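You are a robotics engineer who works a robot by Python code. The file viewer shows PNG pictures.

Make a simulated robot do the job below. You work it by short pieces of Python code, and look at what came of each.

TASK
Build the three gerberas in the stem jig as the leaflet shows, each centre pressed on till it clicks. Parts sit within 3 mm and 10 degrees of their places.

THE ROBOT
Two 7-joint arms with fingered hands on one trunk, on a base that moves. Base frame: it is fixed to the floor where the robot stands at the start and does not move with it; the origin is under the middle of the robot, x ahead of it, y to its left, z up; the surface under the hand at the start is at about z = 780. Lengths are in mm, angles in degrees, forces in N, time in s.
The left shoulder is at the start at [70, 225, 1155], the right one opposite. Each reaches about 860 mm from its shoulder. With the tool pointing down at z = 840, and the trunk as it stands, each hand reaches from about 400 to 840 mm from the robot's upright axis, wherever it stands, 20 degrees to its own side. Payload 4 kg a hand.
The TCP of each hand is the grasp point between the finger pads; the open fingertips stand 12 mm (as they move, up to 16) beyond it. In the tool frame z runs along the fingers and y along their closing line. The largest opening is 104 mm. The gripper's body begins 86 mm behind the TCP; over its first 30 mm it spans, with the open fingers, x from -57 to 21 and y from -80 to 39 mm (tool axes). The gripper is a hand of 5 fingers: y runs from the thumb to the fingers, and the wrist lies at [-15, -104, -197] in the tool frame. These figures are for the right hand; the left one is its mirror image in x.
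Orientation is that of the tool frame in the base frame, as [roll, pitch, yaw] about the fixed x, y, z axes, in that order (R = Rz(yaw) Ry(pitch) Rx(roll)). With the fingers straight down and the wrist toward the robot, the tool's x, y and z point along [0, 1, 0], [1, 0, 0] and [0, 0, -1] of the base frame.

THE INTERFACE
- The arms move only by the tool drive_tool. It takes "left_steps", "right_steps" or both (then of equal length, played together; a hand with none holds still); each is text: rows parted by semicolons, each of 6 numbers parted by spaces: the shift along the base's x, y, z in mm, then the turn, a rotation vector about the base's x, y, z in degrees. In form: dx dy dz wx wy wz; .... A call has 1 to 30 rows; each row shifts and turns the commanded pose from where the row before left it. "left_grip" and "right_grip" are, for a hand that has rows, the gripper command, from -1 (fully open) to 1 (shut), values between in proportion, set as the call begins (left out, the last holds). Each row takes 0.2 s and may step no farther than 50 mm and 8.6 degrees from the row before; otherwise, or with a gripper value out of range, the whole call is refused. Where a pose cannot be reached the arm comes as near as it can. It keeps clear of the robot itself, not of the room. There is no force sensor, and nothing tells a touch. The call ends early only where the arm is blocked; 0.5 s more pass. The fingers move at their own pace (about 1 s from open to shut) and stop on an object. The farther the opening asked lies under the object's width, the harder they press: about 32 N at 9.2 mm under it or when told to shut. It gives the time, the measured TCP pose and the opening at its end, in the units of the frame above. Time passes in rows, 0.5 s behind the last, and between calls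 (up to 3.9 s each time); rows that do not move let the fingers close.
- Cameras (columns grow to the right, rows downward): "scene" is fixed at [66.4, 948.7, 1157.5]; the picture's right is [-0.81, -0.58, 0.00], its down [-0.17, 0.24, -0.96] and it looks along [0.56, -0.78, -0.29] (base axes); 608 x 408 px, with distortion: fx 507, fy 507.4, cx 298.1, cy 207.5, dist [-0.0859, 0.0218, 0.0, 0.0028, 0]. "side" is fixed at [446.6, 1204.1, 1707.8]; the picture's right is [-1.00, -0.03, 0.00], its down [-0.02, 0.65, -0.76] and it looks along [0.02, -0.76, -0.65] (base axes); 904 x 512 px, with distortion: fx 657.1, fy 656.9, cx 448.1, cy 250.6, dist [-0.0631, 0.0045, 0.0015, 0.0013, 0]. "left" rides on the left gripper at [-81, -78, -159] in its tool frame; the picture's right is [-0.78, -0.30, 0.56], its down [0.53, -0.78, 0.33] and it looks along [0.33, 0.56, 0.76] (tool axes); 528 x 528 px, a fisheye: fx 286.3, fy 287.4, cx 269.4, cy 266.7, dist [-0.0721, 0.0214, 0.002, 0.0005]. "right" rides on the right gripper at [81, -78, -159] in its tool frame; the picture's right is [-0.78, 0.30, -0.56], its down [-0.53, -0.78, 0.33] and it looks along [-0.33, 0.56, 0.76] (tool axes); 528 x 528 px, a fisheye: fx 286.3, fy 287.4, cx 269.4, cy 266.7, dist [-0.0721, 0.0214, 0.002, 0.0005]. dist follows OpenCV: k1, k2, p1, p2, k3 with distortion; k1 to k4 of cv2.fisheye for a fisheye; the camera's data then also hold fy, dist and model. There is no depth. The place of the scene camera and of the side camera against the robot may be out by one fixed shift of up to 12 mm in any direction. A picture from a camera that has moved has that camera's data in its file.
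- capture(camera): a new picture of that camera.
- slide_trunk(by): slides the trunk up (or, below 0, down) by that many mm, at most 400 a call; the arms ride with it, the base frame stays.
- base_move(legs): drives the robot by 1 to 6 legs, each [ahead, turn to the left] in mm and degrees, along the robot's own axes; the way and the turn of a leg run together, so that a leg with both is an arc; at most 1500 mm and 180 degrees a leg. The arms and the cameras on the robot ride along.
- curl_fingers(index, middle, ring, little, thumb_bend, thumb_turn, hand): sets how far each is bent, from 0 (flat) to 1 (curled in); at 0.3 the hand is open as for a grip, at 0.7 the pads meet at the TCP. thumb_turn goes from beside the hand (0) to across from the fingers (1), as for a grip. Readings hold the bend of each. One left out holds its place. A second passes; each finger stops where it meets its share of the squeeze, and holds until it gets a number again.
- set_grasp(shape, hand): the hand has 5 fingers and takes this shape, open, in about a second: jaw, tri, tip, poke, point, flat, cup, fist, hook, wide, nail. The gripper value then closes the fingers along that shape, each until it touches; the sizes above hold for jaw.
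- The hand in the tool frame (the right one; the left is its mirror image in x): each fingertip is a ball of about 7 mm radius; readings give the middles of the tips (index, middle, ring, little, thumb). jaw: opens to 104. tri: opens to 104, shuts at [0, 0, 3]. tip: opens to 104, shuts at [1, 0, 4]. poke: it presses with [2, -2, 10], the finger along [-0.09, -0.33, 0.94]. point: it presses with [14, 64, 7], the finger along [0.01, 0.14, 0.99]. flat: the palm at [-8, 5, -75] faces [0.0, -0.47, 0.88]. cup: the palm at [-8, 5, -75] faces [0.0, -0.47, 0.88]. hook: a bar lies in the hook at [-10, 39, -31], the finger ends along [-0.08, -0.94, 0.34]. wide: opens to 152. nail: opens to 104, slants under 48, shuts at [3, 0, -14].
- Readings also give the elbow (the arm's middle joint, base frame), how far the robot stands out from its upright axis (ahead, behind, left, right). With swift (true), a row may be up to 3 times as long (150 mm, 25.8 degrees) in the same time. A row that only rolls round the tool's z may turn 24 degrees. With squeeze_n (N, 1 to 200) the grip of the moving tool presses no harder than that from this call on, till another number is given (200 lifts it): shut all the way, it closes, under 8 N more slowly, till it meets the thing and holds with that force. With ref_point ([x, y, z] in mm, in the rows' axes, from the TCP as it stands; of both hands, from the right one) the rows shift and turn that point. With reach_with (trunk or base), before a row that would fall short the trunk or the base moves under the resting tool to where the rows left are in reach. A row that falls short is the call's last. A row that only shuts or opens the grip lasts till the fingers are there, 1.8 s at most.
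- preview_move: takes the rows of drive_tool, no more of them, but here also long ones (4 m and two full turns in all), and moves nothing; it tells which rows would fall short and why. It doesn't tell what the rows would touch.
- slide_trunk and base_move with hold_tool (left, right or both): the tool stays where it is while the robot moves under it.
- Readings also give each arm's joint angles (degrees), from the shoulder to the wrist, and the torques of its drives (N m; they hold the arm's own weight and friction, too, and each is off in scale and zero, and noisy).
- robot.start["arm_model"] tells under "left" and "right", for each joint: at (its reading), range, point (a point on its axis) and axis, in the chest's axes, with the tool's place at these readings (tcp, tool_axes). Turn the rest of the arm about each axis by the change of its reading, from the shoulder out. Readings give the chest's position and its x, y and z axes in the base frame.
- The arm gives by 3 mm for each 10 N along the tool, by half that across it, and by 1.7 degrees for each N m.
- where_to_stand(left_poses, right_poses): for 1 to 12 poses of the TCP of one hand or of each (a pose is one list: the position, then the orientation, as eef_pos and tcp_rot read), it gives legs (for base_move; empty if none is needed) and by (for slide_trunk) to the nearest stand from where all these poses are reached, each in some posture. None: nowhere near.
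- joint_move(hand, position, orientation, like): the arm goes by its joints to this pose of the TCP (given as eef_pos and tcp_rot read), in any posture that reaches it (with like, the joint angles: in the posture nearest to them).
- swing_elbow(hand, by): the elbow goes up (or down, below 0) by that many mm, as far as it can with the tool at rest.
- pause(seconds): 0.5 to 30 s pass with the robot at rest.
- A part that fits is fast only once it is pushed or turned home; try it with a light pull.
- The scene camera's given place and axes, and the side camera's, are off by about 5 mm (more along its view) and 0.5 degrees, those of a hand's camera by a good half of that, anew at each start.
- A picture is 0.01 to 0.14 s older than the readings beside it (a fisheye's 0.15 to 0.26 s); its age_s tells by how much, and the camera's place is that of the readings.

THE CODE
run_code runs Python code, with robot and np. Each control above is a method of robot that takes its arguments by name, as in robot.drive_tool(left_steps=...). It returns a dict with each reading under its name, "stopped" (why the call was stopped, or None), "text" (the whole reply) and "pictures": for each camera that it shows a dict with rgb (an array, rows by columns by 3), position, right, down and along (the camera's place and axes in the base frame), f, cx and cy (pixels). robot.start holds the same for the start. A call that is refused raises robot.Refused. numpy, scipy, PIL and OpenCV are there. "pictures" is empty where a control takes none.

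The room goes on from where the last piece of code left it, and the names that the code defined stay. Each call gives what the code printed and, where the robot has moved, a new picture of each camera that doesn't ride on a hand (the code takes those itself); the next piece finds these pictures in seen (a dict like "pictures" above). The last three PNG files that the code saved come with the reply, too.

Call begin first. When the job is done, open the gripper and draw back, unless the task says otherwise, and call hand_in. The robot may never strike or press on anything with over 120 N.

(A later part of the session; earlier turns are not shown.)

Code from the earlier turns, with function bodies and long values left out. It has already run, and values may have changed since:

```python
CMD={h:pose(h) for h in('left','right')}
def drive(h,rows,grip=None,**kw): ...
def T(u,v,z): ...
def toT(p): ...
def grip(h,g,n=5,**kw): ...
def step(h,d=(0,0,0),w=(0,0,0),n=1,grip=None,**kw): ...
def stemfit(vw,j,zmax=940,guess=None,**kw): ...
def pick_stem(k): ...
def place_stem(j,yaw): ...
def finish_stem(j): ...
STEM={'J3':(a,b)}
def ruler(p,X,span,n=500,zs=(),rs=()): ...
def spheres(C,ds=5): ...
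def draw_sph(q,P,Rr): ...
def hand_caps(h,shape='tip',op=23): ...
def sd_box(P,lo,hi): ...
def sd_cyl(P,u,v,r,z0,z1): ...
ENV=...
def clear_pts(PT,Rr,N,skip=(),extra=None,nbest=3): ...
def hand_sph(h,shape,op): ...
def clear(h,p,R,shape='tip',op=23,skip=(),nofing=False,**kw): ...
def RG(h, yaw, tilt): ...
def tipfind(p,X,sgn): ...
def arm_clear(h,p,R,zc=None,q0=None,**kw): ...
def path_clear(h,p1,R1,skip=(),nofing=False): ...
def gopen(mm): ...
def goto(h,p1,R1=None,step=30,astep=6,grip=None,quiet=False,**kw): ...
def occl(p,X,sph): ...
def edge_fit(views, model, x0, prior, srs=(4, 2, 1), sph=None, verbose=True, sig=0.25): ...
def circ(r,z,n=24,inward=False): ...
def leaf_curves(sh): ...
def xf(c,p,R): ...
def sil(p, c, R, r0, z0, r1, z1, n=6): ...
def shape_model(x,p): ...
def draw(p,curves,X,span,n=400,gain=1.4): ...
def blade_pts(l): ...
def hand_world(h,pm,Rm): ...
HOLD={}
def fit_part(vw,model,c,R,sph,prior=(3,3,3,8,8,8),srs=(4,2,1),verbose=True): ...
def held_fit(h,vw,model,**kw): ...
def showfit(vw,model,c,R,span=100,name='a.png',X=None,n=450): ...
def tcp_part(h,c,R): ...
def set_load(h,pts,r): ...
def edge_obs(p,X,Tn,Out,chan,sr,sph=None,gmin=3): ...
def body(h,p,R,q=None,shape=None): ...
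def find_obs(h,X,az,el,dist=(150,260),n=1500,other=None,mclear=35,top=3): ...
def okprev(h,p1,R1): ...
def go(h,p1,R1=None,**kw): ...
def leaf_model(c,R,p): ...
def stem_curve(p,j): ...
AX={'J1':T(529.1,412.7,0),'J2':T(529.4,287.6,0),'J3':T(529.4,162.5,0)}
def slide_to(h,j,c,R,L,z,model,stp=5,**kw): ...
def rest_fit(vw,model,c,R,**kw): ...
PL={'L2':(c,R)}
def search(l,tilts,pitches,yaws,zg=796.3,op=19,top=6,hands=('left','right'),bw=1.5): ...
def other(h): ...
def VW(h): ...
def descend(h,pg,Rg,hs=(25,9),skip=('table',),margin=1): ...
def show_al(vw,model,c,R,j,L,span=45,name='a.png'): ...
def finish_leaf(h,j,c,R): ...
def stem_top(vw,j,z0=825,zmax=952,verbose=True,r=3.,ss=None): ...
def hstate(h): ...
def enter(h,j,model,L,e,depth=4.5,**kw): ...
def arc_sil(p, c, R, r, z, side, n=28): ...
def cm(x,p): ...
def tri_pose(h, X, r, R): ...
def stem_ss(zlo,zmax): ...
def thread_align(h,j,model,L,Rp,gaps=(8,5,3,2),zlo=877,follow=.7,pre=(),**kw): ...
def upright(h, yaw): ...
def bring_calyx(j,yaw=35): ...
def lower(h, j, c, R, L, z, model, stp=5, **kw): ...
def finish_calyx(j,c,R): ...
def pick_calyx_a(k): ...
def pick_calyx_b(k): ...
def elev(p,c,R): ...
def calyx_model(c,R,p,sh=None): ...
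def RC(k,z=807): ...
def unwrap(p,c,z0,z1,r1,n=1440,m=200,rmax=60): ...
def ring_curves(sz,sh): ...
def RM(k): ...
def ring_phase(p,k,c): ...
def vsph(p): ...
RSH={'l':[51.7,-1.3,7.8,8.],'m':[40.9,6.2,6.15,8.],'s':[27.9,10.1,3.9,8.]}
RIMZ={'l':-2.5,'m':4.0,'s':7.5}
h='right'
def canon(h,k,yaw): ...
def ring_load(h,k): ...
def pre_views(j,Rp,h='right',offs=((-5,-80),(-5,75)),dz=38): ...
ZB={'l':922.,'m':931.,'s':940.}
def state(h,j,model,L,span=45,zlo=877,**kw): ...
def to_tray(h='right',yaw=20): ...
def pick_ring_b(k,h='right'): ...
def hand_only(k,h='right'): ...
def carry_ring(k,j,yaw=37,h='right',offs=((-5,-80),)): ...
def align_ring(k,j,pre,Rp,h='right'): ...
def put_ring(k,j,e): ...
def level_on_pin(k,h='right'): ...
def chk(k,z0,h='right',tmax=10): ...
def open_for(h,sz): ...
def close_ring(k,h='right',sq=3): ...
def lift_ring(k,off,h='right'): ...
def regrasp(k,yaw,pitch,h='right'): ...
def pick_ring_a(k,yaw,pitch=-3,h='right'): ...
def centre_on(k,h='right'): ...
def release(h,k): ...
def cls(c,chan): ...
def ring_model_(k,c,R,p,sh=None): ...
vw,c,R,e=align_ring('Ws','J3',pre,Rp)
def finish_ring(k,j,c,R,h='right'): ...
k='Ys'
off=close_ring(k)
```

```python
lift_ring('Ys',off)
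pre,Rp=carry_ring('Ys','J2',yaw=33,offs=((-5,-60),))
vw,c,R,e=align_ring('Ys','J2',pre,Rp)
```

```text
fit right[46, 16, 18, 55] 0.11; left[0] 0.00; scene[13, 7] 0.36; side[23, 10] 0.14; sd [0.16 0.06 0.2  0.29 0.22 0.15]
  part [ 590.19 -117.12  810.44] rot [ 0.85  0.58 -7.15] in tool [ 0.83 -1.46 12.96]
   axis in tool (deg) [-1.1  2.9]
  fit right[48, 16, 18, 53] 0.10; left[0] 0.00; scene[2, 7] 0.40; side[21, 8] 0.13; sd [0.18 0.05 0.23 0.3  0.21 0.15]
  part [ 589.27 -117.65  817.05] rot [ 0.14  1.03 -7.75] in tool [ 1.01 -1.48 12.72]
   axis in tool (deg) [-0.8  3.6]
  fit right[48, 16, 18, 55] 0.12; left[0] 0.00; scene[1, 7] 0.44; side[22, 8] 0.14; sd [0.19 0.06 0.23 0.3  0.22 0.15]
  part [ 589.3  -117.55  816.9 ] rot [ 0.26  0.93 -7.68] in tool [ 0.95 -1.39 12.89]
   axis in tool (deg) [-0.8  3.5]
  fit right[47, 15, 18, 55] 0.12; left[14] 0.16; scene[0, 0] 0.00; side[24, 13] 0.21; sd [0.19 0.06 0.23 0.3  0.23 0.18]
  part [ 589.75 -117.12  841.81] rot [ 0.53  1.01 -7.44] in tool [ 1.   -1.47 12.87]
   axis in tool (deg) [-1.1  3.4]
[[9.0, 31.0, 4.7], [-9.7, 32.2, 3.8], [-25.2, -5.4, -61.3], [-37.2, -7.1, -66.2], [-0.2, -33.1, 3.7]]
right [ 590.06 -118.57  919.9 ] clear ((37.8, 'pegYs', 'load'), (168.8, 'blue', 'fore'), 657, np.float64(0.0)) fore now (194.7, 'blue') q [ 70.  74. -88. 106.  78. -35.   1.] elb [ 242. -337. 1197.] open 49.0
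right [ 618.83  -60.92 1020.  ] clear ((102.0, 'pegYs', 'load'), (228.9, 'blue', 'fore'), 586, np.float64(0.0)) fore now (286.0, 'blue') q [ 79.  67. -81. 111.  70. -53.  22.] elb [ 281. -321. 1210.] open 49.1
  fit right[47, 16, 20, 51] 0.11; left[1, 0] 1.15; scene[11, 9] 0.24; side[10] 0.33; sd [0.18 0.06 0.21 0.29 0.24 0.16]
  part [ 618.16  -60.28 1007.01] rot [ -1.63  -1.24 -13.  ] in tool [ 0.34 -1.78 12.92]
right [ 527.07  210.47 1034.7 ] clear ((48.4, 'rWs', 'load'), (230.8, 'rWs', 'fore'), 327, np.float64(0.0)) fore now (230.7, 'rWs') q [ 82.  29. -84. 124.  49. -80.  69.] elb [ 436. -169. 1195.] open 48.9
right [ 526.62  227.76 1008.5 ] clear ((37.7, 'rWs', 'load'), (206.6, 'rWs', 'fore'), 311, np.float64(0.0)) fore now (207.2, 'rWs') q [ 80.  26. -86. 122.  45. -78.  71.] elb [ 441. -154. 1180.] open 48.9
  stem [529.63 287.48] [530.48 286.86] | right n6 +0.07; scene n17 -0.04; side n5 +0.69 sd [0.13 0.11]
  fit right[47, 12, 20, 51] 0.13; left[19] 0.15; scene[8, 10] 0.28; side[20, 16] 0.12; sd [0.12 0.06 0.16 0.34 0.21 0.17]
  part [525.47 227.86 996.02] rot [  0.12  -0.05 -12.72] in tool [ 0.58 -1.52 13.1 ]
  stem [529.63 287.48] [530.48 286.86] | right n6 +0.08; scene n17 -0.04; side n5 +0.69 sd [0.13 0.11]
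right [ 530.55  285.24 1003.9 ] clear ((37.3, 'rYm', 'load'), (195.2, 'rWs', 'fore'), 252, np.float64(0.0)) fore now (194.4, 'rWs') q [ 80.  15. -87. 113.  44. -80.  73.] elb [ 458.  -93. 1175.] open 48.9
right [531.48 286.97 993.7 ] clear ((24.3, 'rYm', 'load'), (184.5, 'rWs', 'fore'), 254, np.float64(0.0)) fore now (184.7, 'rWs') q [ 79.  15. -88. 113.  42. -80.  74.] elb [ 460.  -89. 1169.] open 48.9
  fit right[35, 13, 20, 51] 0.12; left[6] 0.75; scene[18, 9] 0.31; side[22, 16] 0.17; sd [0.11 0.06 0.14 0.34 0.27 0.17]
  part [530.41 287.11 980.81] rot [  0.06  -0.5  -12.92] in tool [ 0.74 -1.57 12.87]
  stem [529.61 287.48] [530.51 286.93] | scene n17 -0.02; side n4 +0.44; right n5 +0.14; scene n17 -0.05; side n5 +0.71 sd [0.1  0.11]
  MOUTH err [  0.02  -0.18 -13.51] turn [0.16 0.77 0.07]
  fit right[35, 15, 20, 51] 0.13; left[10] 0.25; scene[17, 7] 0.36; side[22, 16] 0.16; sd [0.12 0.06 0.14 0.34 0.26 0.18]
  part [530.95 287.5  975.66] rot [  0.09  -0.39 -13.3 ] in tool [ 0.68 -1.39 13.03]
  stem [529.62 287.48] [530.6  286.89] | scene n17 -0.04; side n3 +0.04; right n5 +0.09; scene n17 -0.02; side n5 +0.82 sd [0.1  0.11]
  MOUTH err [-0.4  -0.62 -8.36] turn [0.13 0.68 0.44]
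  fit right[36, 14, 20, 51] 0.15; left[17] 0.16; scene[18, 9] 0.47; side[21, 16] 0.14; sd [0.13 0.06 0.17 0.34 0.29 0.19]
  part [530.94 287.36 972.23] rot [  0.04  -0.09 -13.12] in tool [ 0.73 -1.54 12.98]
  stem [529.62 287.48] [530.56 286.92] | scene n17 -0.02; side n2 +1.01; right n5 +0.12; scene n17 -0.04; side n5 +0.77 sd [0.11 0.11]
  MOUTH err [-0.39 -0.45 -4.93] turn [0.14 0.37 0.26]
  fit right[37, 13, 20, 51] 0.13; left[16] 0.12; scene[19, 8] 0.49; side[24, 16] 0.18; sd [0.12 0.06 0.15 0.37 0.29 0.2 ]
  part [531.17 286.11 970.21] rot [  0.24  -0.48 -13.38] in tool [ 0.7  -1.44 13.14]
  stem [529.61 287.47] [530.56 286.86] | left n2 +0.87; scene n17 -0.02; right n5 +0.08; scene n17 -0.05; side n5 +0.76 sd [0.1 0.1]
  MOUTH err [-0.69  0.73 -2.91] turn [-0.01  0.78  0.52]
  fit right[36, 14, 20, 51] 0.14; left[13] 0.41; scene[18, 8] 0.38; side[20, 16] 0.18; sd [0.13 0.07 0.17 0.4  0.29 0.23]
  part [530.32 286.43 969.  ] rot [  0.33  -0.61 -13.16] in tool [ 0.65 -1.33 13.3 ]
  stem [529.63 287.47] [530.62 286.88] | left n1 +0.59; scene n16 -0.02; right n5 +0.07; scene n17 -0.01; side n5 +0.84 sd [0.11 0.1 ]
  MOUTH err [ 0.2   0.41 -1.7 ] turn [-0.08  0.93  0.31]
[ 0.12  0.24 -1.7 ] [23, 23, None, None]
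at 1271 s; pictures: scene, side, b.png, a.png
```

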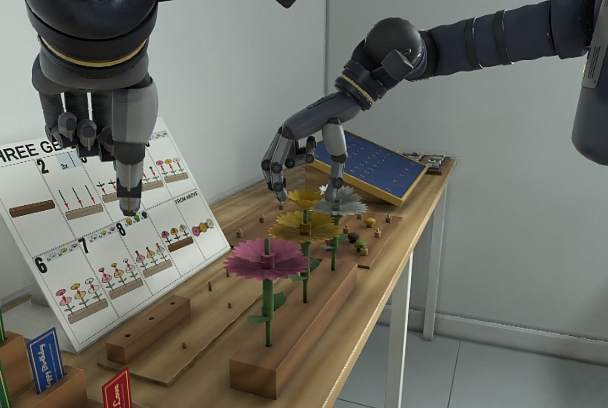

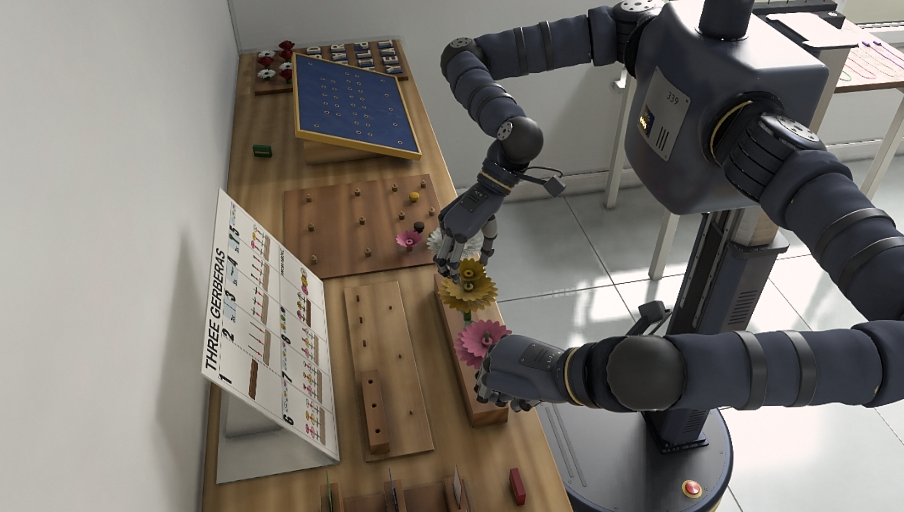

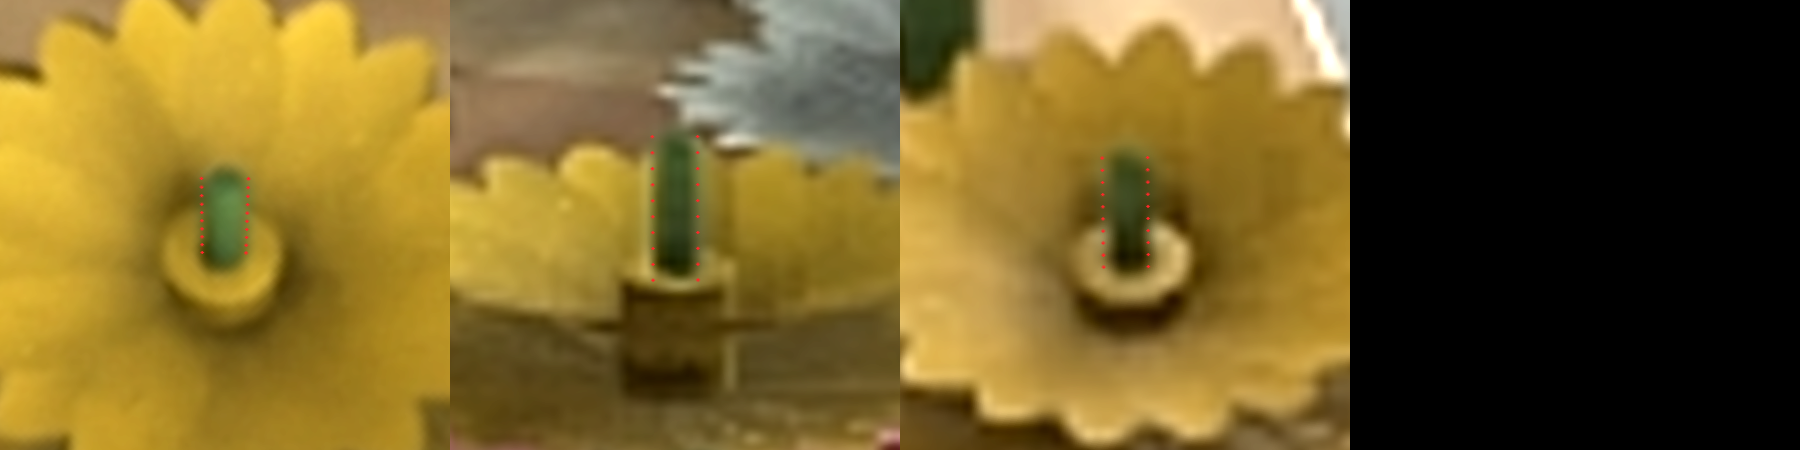

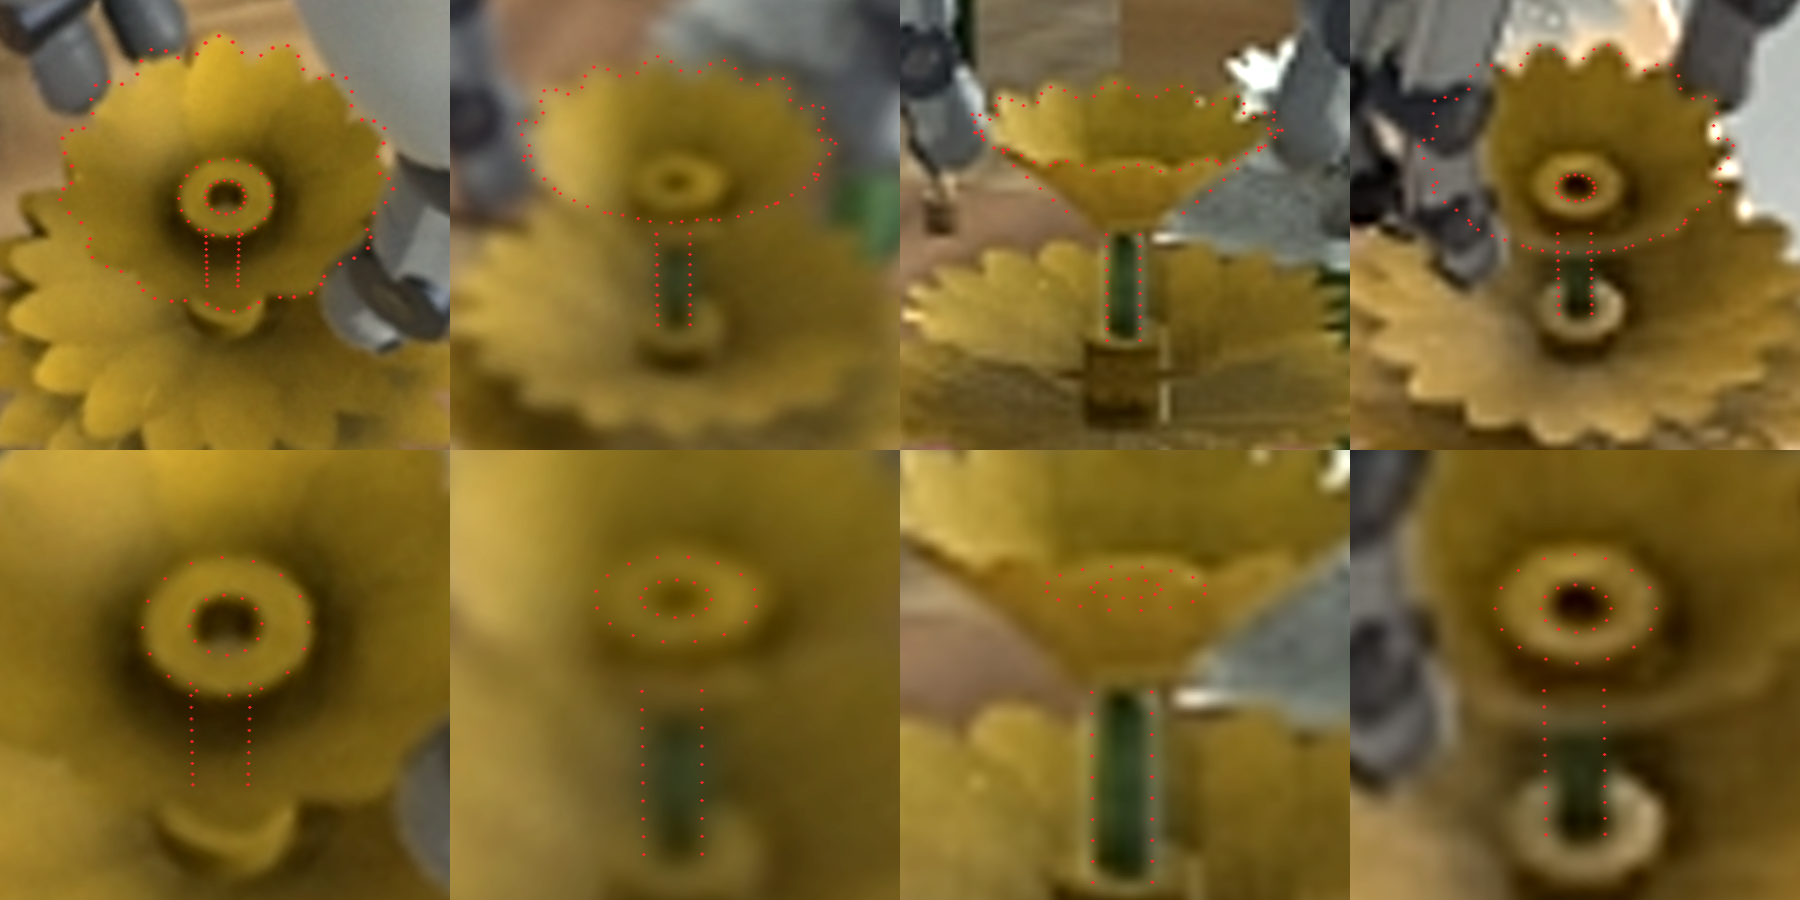

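```python
put_ring('Ys','J2',e)
```

```text
fit right[33, 16, 20, 47] 0.12; left[14] 0.42; scene[19, 9] 0.44; side[24, 16] 0.13; sd [0.12 0.07 0.16 0.46 0.28 0.25]
  part [530.49 287.78 963.69] rot [  0.06  -0.18 -13.16] in tool [ 0.88 -1.61 12.76]
  mouth [530.52 287.79 954.69] force [ 0.73  0.92 -0.8 ]
slip 0.64
clear ((27.2, 'rYm', np.str_('thb1')), (165.1, 'rWs', 'fore'), 258, np.float64(0.0))
  fit right[26, 16, 20, 54] 0.15; left[12, 16] 0.25; scene[17, 7] 0.40; side[25, 16] 0.18; sd [0.13 0.08 0.18 0.47 0.31 0.24]
  part [529.97 286.85 957.94] rot [ -0.04  -0.12 -13.33] in tool [ 0.82 -1.4  13.01]
  mouth [529.99 286.84 948.94] force [-0.03  0.04 -0.01]
clear ((20.1, 'rYm', np.str_('thb1')), (159.2, 'rWs', 'fore'), 258, np.float64(0.0))
  fit right[19, 16, 17, 52] 0.10; left[16, 15] 0.21; scene[18, 3] 0.25; side[22, 16] 0.16; sd [0.11 0.07 0.16 0.44 0.28 0.24]
  part [529.52 287.92 951.78] rot [ -0.51  -0.22 -13.39] in tool [ 0.75 -1.45 12.94]
  mouth [529.54 287.84 942.78] force [ 0.24 -0.06  0.21]
right open 61.7 bend [0.46, 0.46, 0.95, 0.96, 0.46, 1.0] tips [[8.8, 36.5, 3.6], [-8.8, 38.2, 4.1], [-25.1, -7.1, -54.8], [-37.4, -7.9, -62.3], [0.1, -39.6, 2.9]]
  fit right[17, 14, 16, 65] 0.09; left[19, 12] 0.25; scene[15, 5] 0.20; side[20, 15] 0.13; sd [0.11 0.07 0.15 0.37 0.27 0.23]
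  rest [530.49 286.77 948.47] rot [  0.88   0.64 -13.11]
right open 63.8 bend [0.45, 0.46, 0.95, 0.96, 0.46, 1.0] tips [[9.3, 38.9, 4.0], [-8.5, 38.4, 3.6], [-25.1, -7.1, -54.8], [-37.4, -7.9, -62.3], [-0.3, -39.8, 1.8]]
right [ 530.18  288.83 1038.4 ] clear ((30.2, 'rYm', 'thb2'), (199.7, 'rWs', 'fore'), 246, np.float64(0.0)) fore now (220.1, 'rWs') q [ 82.  14. -84. 114.  47. -83.  72.] elb [ 461.  -89. 1194.] open 63.9
  fit right[6, 16, 18, 70] 0.07; left[22, 13] 0.14; scene[18, 5] 0.17; side[25, 15] 0.11; sd [0.12 0.1  0.2  0.52 0.34 0.26]
  rest [530.4  286.65 948.5 ] rot [  1.14   0.66 -13.2 ]
  stem [529.67 287.32] [531.19 286.05] | right n4 -0.02; scene n13 +0.01 sd [0.23 0.13]
at 1284 s; pictures: scene, side, a.png, b.png
```

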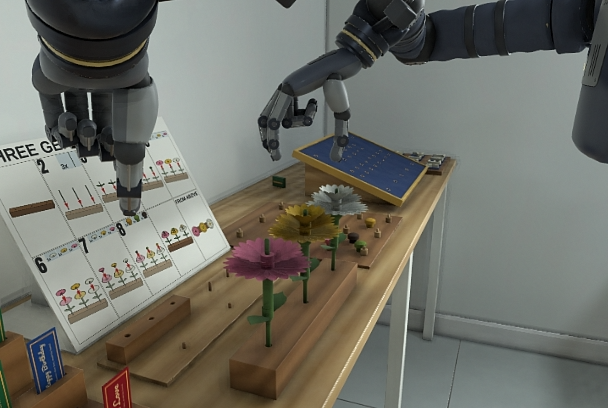

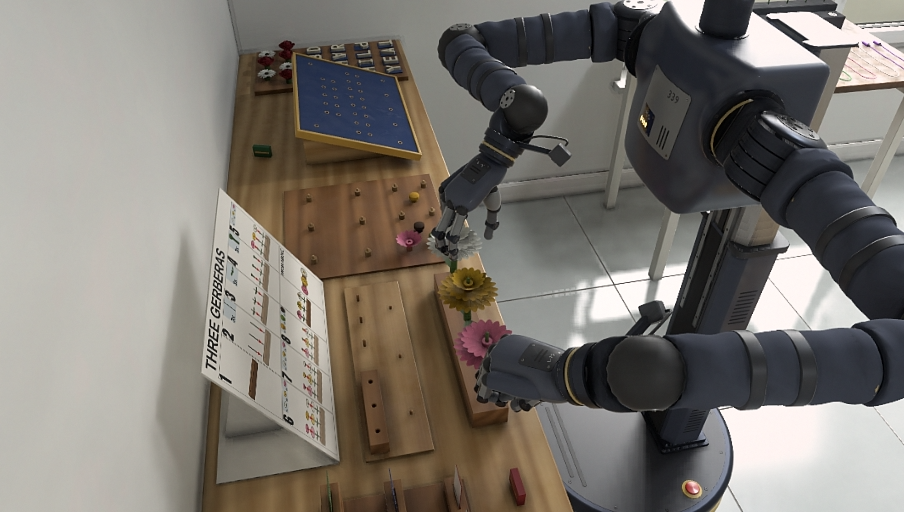

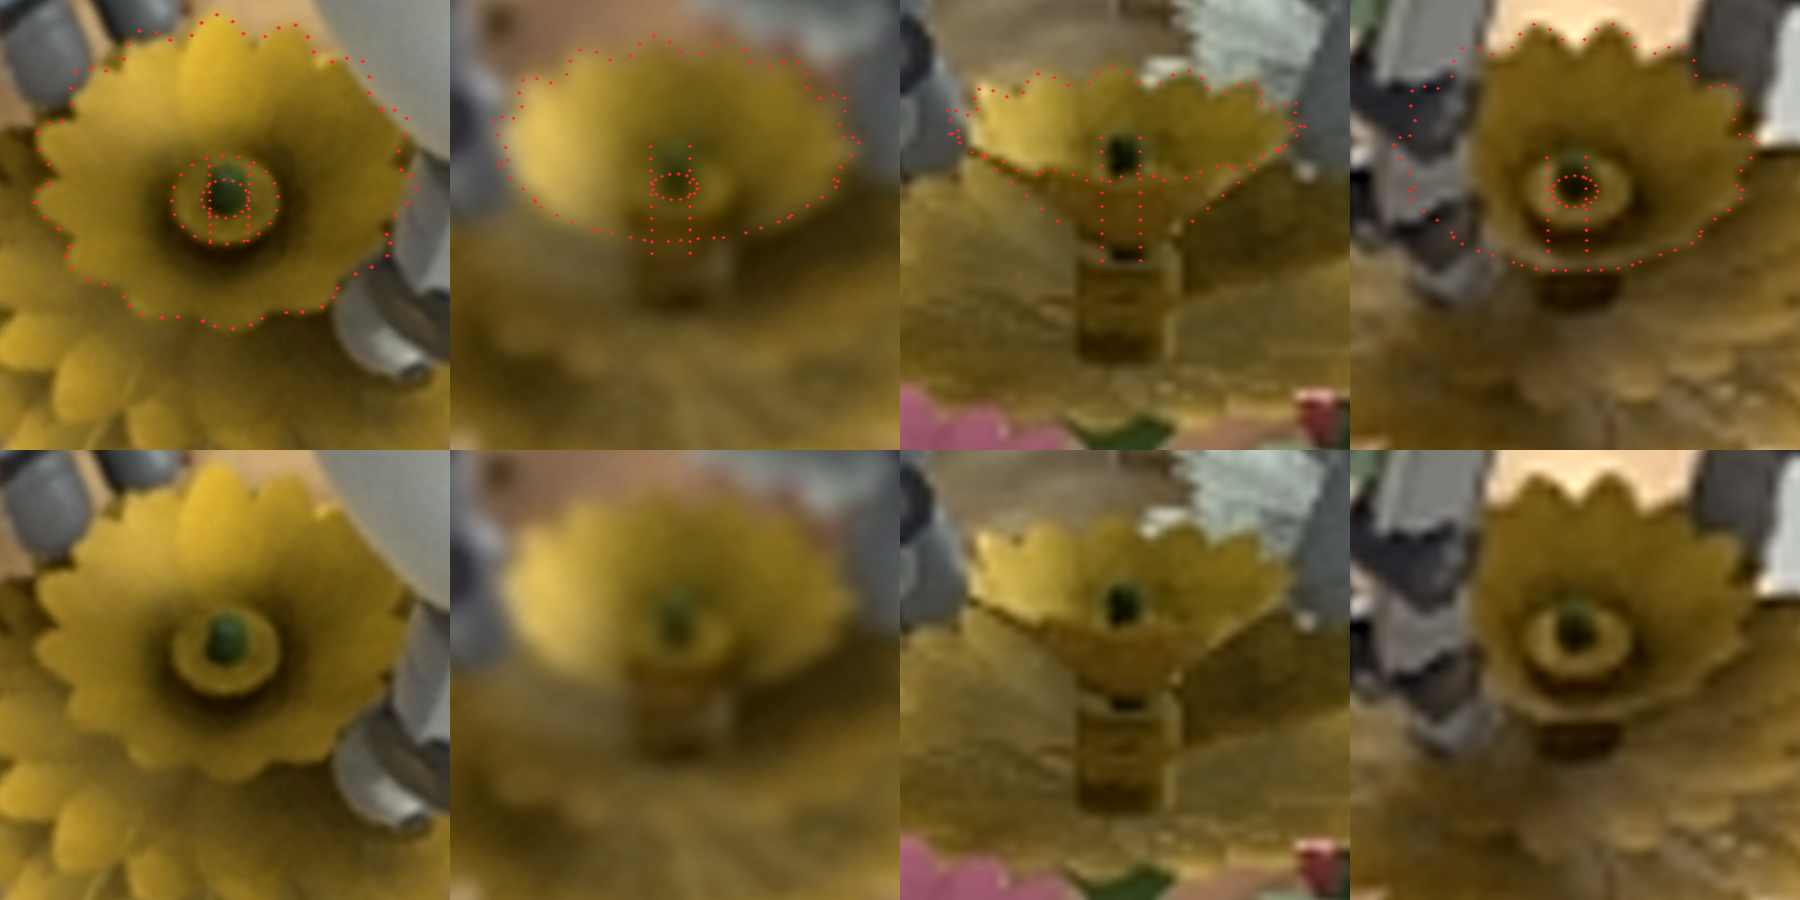

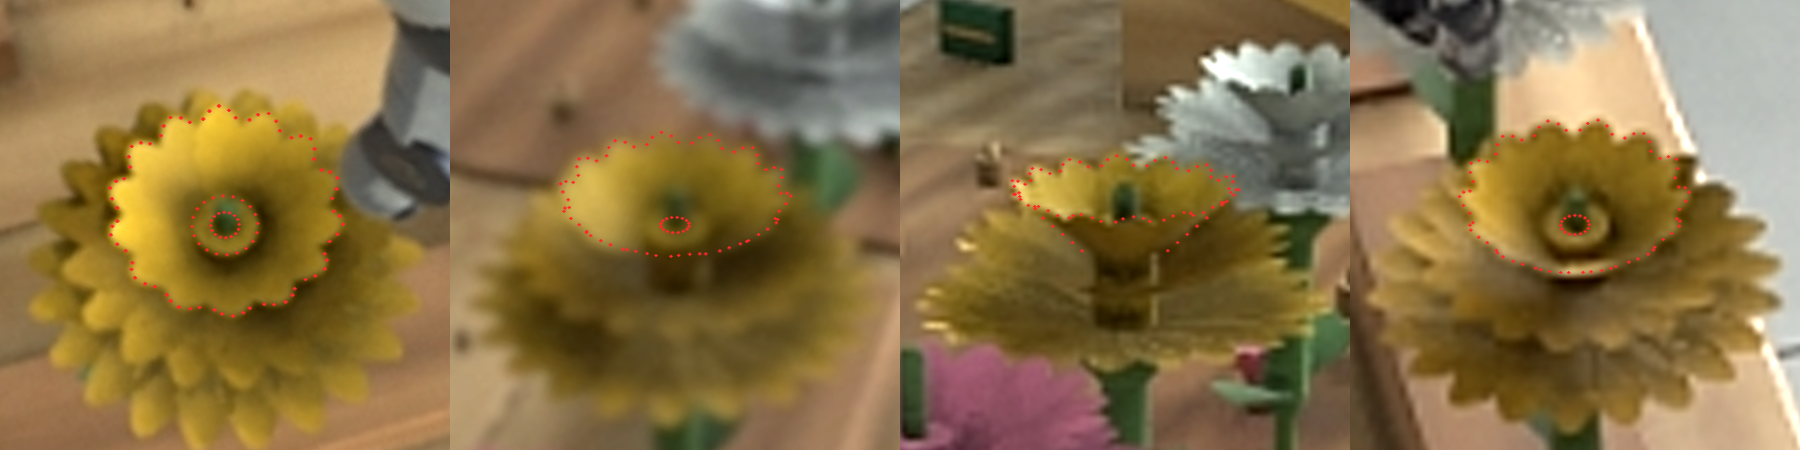

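```python
to_tray(yaw=30); pick_ring_a('Ps',38,pitch=-3); off=close_ring('Ps')
```

```text
right [ 530.46  287.84 1039.4 ] clear ((69.3, 'rYs', 'thb2'), (221.3, 'rWs', 'fore'), 245, np.float64(0.0)) fore now (221.1, 'rWs') q [ 83.  14. -84. 114.  48. -83.  72.] elb [ 459.  -89. 1196.] open 63.9
right [ 680.57  -60.01 1031.6 ] clear ((65.5, 'rWs', 'thb2'), (224.7, 'rWs', 'fore'), 277, np.float64(0.0)) fore now (279.1, 'blue') q [ 82.  57. -80.  93.  82. -56.   6.] elb [ 331. -290. 1208.] open 63.9
right [589.89  -6.59 929.8 ] clear ((100.2, 'rWl', 'idx1'), (231.7, 'rWm', 'fore'), 546, np.float64(0.0)) fore now (231.2, 'rWm') q [ 68.  62. -84. 112.  64. -43.  17.] elb [ 297. -310. 1170.] open 63.9
right open 63.9 bend [0.45, 0.46, 0.95, 0.96, 0.46, 1.0] tips [[9.3, 38.9, 4.0], [-8.5, 38.4, 3.6], [-25.1, -7.1, -54.8], [-37.4, -7.9, -62.3], [-0.3, -39.8, 1.8]]
right [590.64  -6.88 869.6 ] clear ((41.7, 'Ps', 'thb2'), (196.3, 'rWl', 'fore'), 553, np.float64(0.0)) fore now (197.6, 'rWl') q [ 61.  60. -85. 107.  59. -36.  17.] elb [ 301. -297. 1150.] open 63.9
right [589.09  -6.09 841.8 ] clear ((21.9, 'cG', 'thb2'), (181.4, 'rWl', 'fore'), 566, np.float64(0.0)) fore now (182.8, 'rWl') q [ 58.  58. -86. 104.  55. -33.  19.] elb [ 300. -297. 1133.] open 63.9
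  servo [ 0.84 -0.99 -1.1 ] [-0.13 -0.05  0.33] 39
  servo [-0.16  0.6   0.42] [-0.16  0.02 -0.18] 40
at grasp, off [-0.32 -0.08  0.35] force [-0.    0.19 -0.16]
  centre err [ 0.94  0.69 -0.76] 37
  centre err [ 0.4  -0.35 -0.06] 37
ring in tool [-0.55 -1.16 13.25] [[9.3, 38.9, 4.0], [-8.5, 38.4, 3.6], [-25.1, -7.1, -54.8], [-37.4, -7.9, -62.3], [-0.3, -39.8, 1.8]]
right open 49.4 bend [0.51, 0.51, 0.98, 0.99, 0.51, 1.0] tips [[8.6, 31.5, 3.6], [-9.1, 32.0, 4.1], [-24.8, -6.8, -59.3], [-35.9, -7.1, -65.9], [-0.4, -33.6, 3.0]]
  fit right[52, 16, 20, 55] 0.12; left[0] 0.00; scene[0, 0] 0.00; side[19, 13] 0.08; sd [0.15 0.06 0.18 0.29 0.22 0.17]
  part [589.48  -6.06 807.31] rot [  2.31   0.23 -12.36] in tool [-0.12 -1.89 12.4 ]
off pin [-0.4   0.06] tilt 2.311942481965084 axis [-1.66  1.63]
at 1301 s; pictures: scene, side, a.png
```

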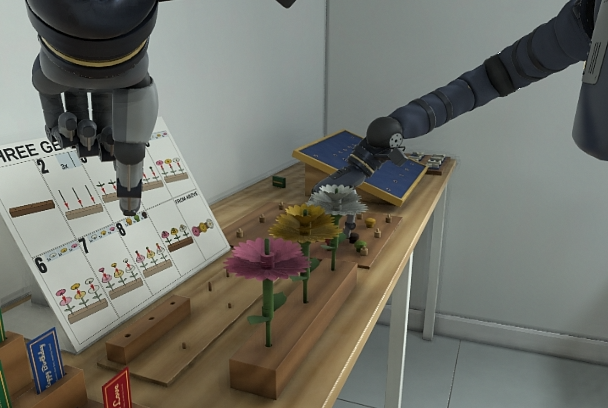

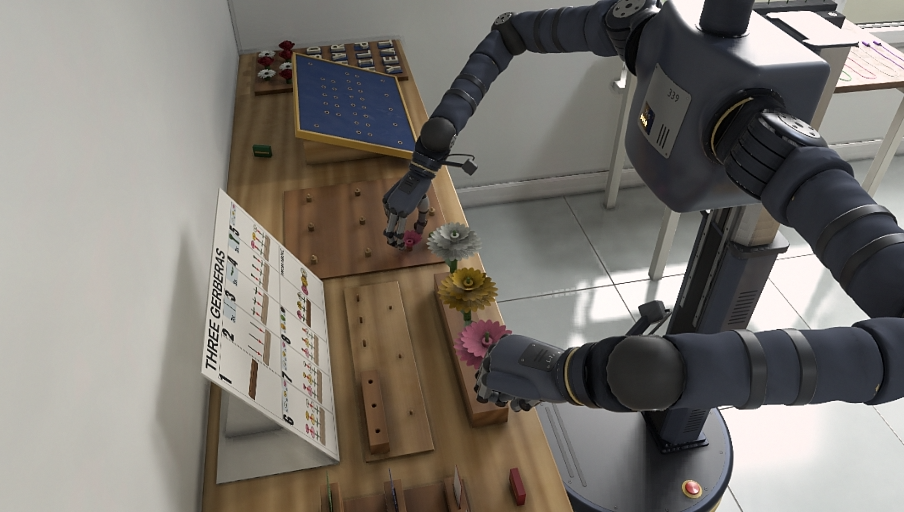

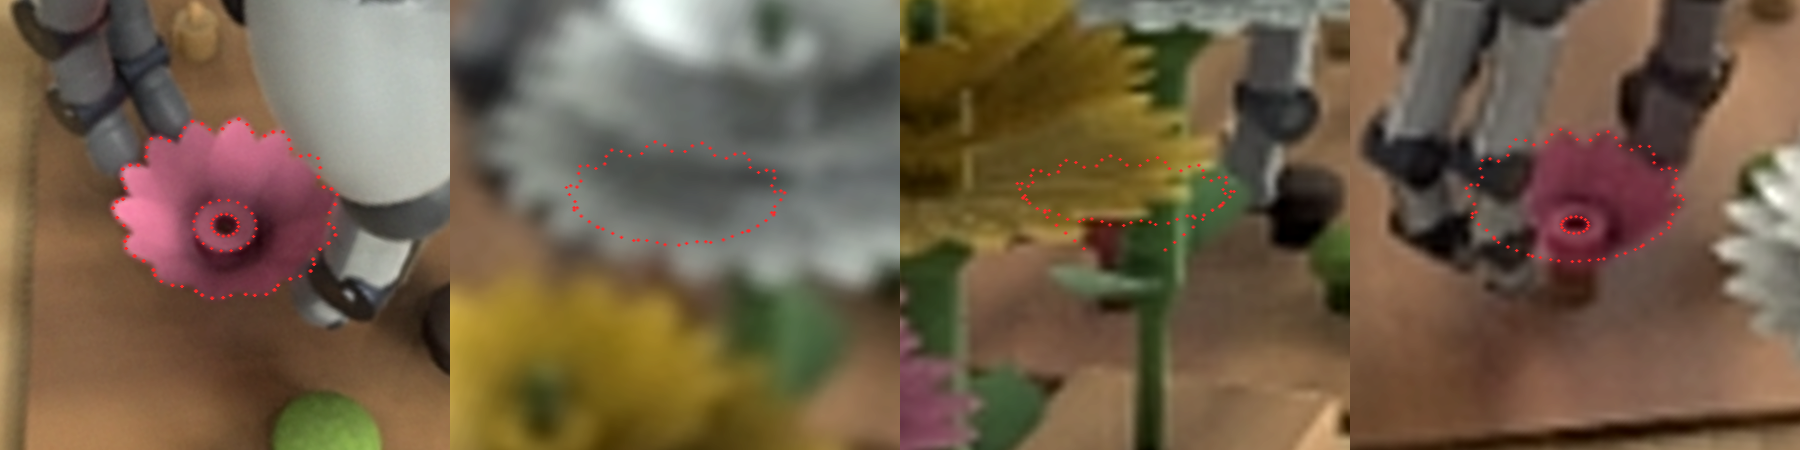

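```python
lift_ring('Ps',off)
pre,Rp=carry_ring('Ps','J1',yaw=39,offs=((-5,-60),))
vw,c,R,e=align_ring('Ps','J1',pre,Rp)
```

```text
fit right[53, 16, 19, 56] 0.13; left[0] 0.00; scene[0, 0] 0.00; side[18, 14] 0.12; sd [0.18 0.06 0.22 0.33 0.25 0.17]
  part [589.97  -6.62 811.75] rot [  3.11   0.87 -12.19] in tool [-0.01 -2.01 12.32]
   axis in tool (deg) [-2.7  1.5]
  fit right[48, 16, 20, 52] 0.11; left[0] 0.00; scene[1, 0] 0.29; side[16, 16] 0.12; sd [0.17 0.06 0.21 0.35 0.22 0.17]
  part [590.45  -7.07 817.3 ] rot [  2.72  -0.79 -11.49] in tool [-0.73 -1.87 12.57]
   axis in tool (deg) [-1.3  0.6]
  fit right[49, 16, 20, 52] 0.09; left[0] 0.00; scene[1, 0] 0.37; side[18, 16] 0.14; sd [0.18 0.06 0.22 0.33 0.23 0.17]
  part [589.9   -7.02 817.71] rot [  1.78  -0.06 -12.34] in tool [-0.44 -2.21 12.03]
   axis in tool (deg) [-1.1  1.8]
  fit right[53, 15, 20, 54] 0.13; left[0] 0.00; scene[5, 1] 0.34; side[20, 16] 0.11; sd [0.16 0.06 0.2  0.31 0.22 0.17]
  part [589.67  -6.92 842.66] rot [  1.61   0.07 -12.3 ] in tool [-0.5  -2.16 12.07]
   axis in tool (deg) [-1.1  2. ]
[[8.6, 31.5, 3.6], [-8.9, 31.1, 4.3], [-24.9, -6.1, -61.3], [-36.0, -6.6, -67.5], [0.1, -34.7, 3.5]]
right [589.71  -5.62 921.  ] clear ((38.4, 'pegPs', 'load'), (206.5, 'rWl', 'fore'), 549, np.float64(0.0)) fore now (226.9, 'rWm') q [ 66.  62. -83. 111.  64. -42.  16.] elb [ 295. -307. 1170.] open 49.7
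right [ 619.09   -5.84 1018.2 ] clear ((100.9, 'rWl', 'load'), (246.3, 'rWm', 'fore'), 539, np.float64(0.0)) fore now (281.9, 'blue') q [ 79.  60. -80. 109.  76. -54.  13.] elb [ 315. -297. 1201.] open 49.0
  fit right[52, 16, 20, 52] 0.11; left[24, 10] 0.19; scene[23, 10] 0.21; side[23] 0.27; sd [0.13 0.05 0.14 0.27 0.2  0.17]
  part [ 619.22   -7.22 1007.19] rot [  0.57  -0.85 -11.96] in tool [-0.78 -2.08 12.32]
right [ 525.65  336.02 1033.4 ] clear ((46.9, 'rWs', 'load'), (210.4, 'rWs', 'fore'), 195, np.float64(0.0)) fore now (210.9, 'rWs') q [ 84.   7. -84. 106.  51. -78.  62.] elb [ 466.  -46. 1196.] open 49.6
right [ 524.92  355.13 1010.5 ] clear ((37.7, 'rYs', 'load'), (191.1, 'rWs', 'fore'), 179, np.float64(0.0)) fore now (191.2, 'rWs') q [ 81.   4. -86. 102.  48. -78.  63.] elb [ 464.  -30. 1183.] open 49.6
  stem [529.42 412.46] [529.44 410.52] | right n8 -0.01; left n7 -0.68; scene n13 +0.11 sd [0.1  0.08]
  fit right[43, 14, 20, 49] 0.11; left[31, 16] 0.29; scene[31, 10] 0.29; side[19, 16] 0.13; sd [0.09 0.06 0.1  0.25 0.18 0.16]
  part [523.18 352.72 996.96] rot [ -0.45   0.35 -14.07] in tool [-0.58 -2.05 12.33]
  stem [529.2  412.34] [529.47 410.52] | right n8 -0.02; scene n13 -0.03 sd [0.1  0.08]
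right [ 529.05  411.74 1004.7 ] clear ((37.3, 'rPm', 'load'), (182.7, 'rWs', 'fore'), 123, np.float64(0.0)) fore now (180.7, 'rWs') q [ 81.  -6. -86.  91.  47. -75.  61.] elb [ 461.   27. 1178.] open 49.6
right [532.27 412.3  992.6 ] clear ((24.3, 'rPm', 'load'), (172.7, 'rWs', 'fore'), 126, np.float64(0.0)) fore now (174.9, 'rWs') q [ 80.  -5. -88.  91.  46. -73.  61.] elb [ 459.   21. 1172.] open 49.6
  fit right[33, 15, 20, 53] 0.12; left[33, 11] 0.32; scene[33, 10] 0.36; side[17, 16] 0.14; sd [0.1  0.06 0.11 0.32 0.24 0.21]
  part [530.17 410.49 980.22] rot [  1.12  -0.77 -12.18] in tool [-0.44 -2.24 12.21]
  stem [529.28 412.39] [529.47 410.55] | left n5 -0.54; scene n13 -0.03; right n7 -0.01; scene n12 +0.00 sd [0.09 0.08]
  MOUTH err [ -0.84  -0.11 -12.92] turn [-0.49  0.94 -0.67]
  fit right[29, 16, 20, 51] 0.12; left[31, 12] 0.34; scene[30, 10] 0.25; side[16, 16] 0.10; sd [0.09 0.06 0.1  0.29 0.29 0.2 ]
  part [528.56 410.41 975.04] rot [  0.58  -0.63 -12.25] in tool [-0.34 -2.42 11.84]
  stem [529.3 412.4] [529.5  410.56] | left n4 -0.95; scene n9 +0.05; right n7 -0.01; scene n13 +0.04 sd [0.09 0.08]
  MOUTH err [ 0.83  0.06 -7.74] turn [ 0.03  0.75 -0.6 ]
  fit right[30, 16, 20, 53] 0.10; left[33, 15] 0.32; scene[33, 10] 0.26; side[17, 16] 0.21; sd [0.09 0.06 0.11 0.33 0.25 0.21]
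  part [528.84 410.13 972.3 ] rot [  0.24  -0.71 -12.27] in tool [-0.54 -2.26 12.01]
  stem [529.26 412.38] [529.5  410.56] | left n3 -0.83; scene n8 +0.02; right n7 -0.01; scene n11 +0.04 sd [0.09 0.08]
  MOUTH err [ 0.54  0.41 -5.  ] turn [ 0.37  0.8  -0.58]
  fit right[28, 16, 20, 50] 0.10; left[31, 15] 0.31; scene[33, 9] 0.44; side[15, 16] 0.18; sd [0.09 0.06 0.1  0.32 0.25 0.21]
  part [529.29 410.84 970.26] rot [  0.2   -0.48 -12.14] in tool [-0.6  -2.29 11.9 ]
  stem [529.34 412.43] [529.5  410.55] | left n7 -0.81; scene n15 +0.04; right n7 -0.01; scene n12 +0.06 sd [0.09 0.08]
  MOUTH err [ 0.12 -0.31 -2.96] turn [ 0.4   0.55 -0.71]
  fit right[29, 16, 20, 51] 0.12; left[30, 9] 0.41; scene[32, 10] 0.20; side[15, 16] 0.17; sd [0.1  0.07 0.12 0.3  0.28 0.23]
  part [530.01 410.91 969.55] rot [  0.38  -0.24 -12.55] in tool [-0.48 -2.18 12.24]
  stem [529.25 412.37] [529.5  410.56] | left n2 -1.62; scene n10 +0.00; right n7 -0.01; scene n12 +0.02 sd [0.09 0.08]
  MOUTH err [-0.56 -0.41 -2.25] turn [ 0.18  0.35 -0.3 ]
[-0.34 -0.24 -2.25] [8, 24, None, None]
at 1328 s; pictures: scene, side, b.png, a.png
```

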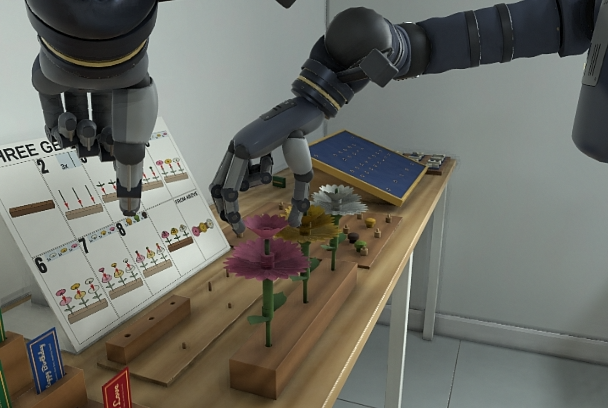

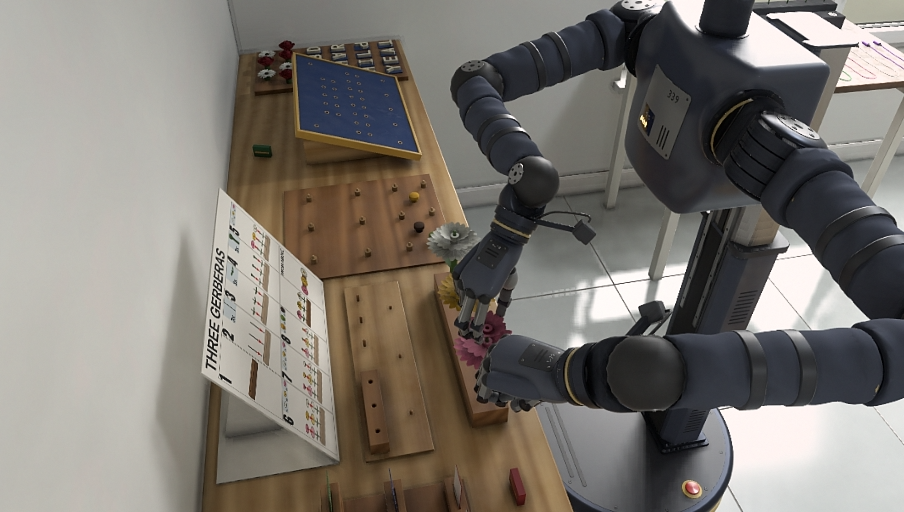

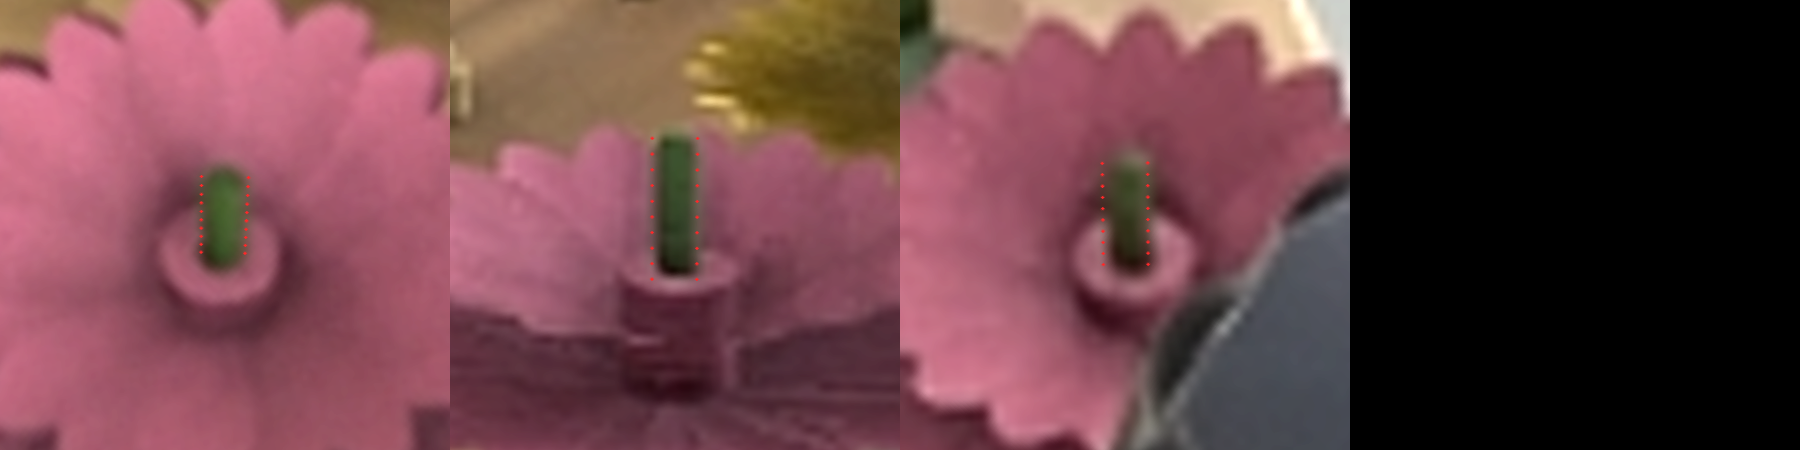

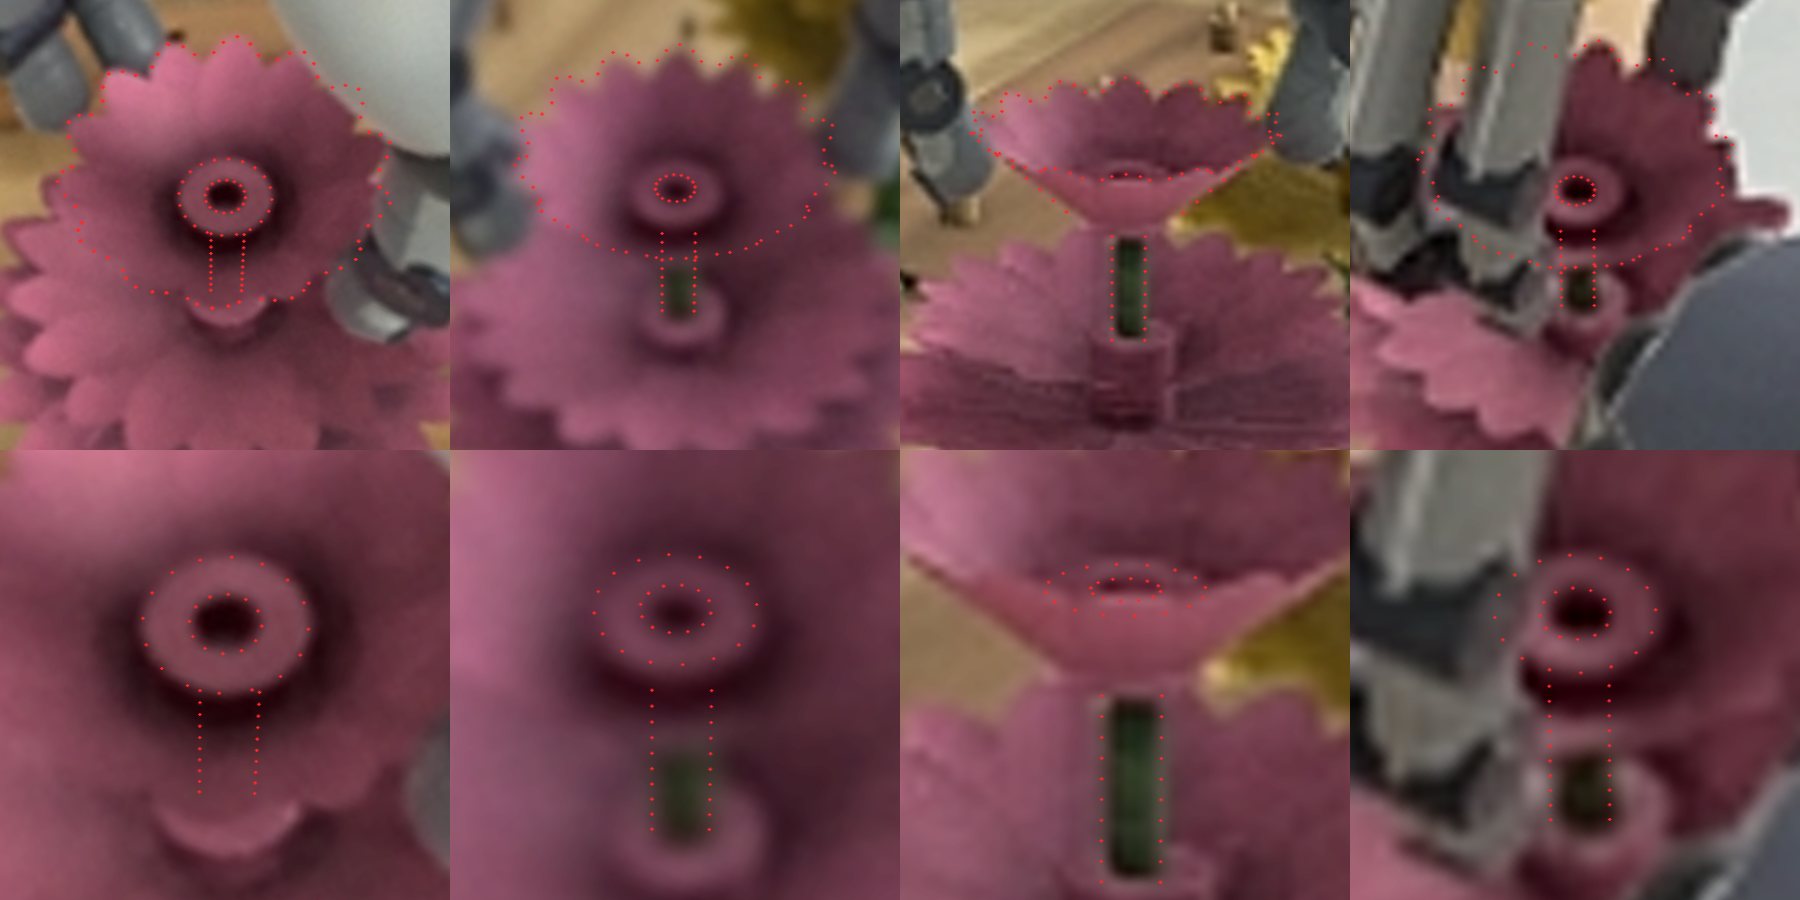

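```python
put_ring('Ps','J1',T(-.5,-.3,-2.25))
```

```text
fit right[27, 16, 20, 51] 0.12; left[30, 16] 0.47; scene[34, 7] 0.35; side[14, 16] 0.14; sd [0.1  0.07 0.12 0.33 0.3  0.23]
  part [529.08 411.22 963.23] rot [  0.68  -0.55 -12.55] in tool [-0.46 -2.29 12.19]
  mouth [529.18 411.32 954.23] force [ 0.41  0.08 -0.27]
slip 0.12
clear ((28.2, 'rPm', np.str_('thb1')), (159.3, 'rWs', 'fore'), 129, np.float64(0.0))
  fit right[22, 16, 20, 54] 0.10; left[32, 10] 0.58; scene[32, 2] 0.20; side[11, 16] 0.13; sd [0.11 0.07 0.14 0.36 0.29 0.23]
  part [528.48 412.37 957.45] rot [ -0.3    0.31 -12.26] in tool [-0.35 -2.38 11.88]
  mouth [528.43 412.33 948.45] force [-0.06  1.22 -0.24]
clear ((22.3, 'rPm', np.str_('thb1')), (155.8, 'rWs', 'fore'), 129, np.float64(0.0))
  fit right[20, 16, 20, 53] 0.08; left[31, 16] 0.28; scene[31, 0] 0.18; side[11, 16] 0.23; sd [0.11 0.07 0.13 0.32 0.28 0.22]
  part [529.12 412.78 951.38] rot [  0.19   0.22 -12.18] in tool [-0.23 -2.36 11.71]
  mouth [529.09 412.81 942.38] force [ 0.27 -0.85  0.  ]
right open 62.1 bend [0.46, 0.46, 0.95, 0.96, 0.46, 0.99] tips [[9.4, 38.1, 4.0], [-8.7, 38.2, 4.1], [-25.8, -6.2, -56.6], [-36.8, -7.9, -61.4], [-0.1, -39.3, 2.0]]
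  fit right[15, 15, 16, 62] 0.09; left[24, 13] 0.21; scene[29, 0] 0.13; side[14, 15] 0.26; sd [0.12 0.07 0.14 0.33 0.28 0.24]
  rest [528.97 412.   948.96] rot [  0.41   0.46 -12.23]
right open 64.0 bend [0.46, 0.46, 0.95, 0.96, 0.45, 0.99] tips [[9.4, 38.1, 4.0], [-9.2, 38.7, 4.9], [-25.8, -6.2, -56.6], [-36.8, -7.9, -61.4], [-0.1, -39.3, 2.0]]
right [ 530.66  414.13 1036.5 ] clear ((32.3, 'rPm', 'thb2'), (187.9, 'rWs', 'fore'), 113, np.float64(0.0)) fore now (217.9, 'rWs') q [ 88.  -6. -88.  90.  55. -74.  61.] elb [ 464.   32. 1220.] open 64.0
  fit right[2, 14, 17, 70] 0.08; left[23, 14] 0.32; scene[31, 0] 0.15; side[23, 15] 0.16; sd [0.12 0.1  0.2  0.49 0.37 0.26]
  rest [528.87 411.65 948.57] rot [ -0.42   0.35 -11.7 ]
  stem [529.21 412.57] [529.37 411.74] | right n4 -0.02; left n2 -1.21; scene n12 +0.02 sd [0.34 0.12]
at 1341 s; pictures: scene, side, a.png, b.png
```

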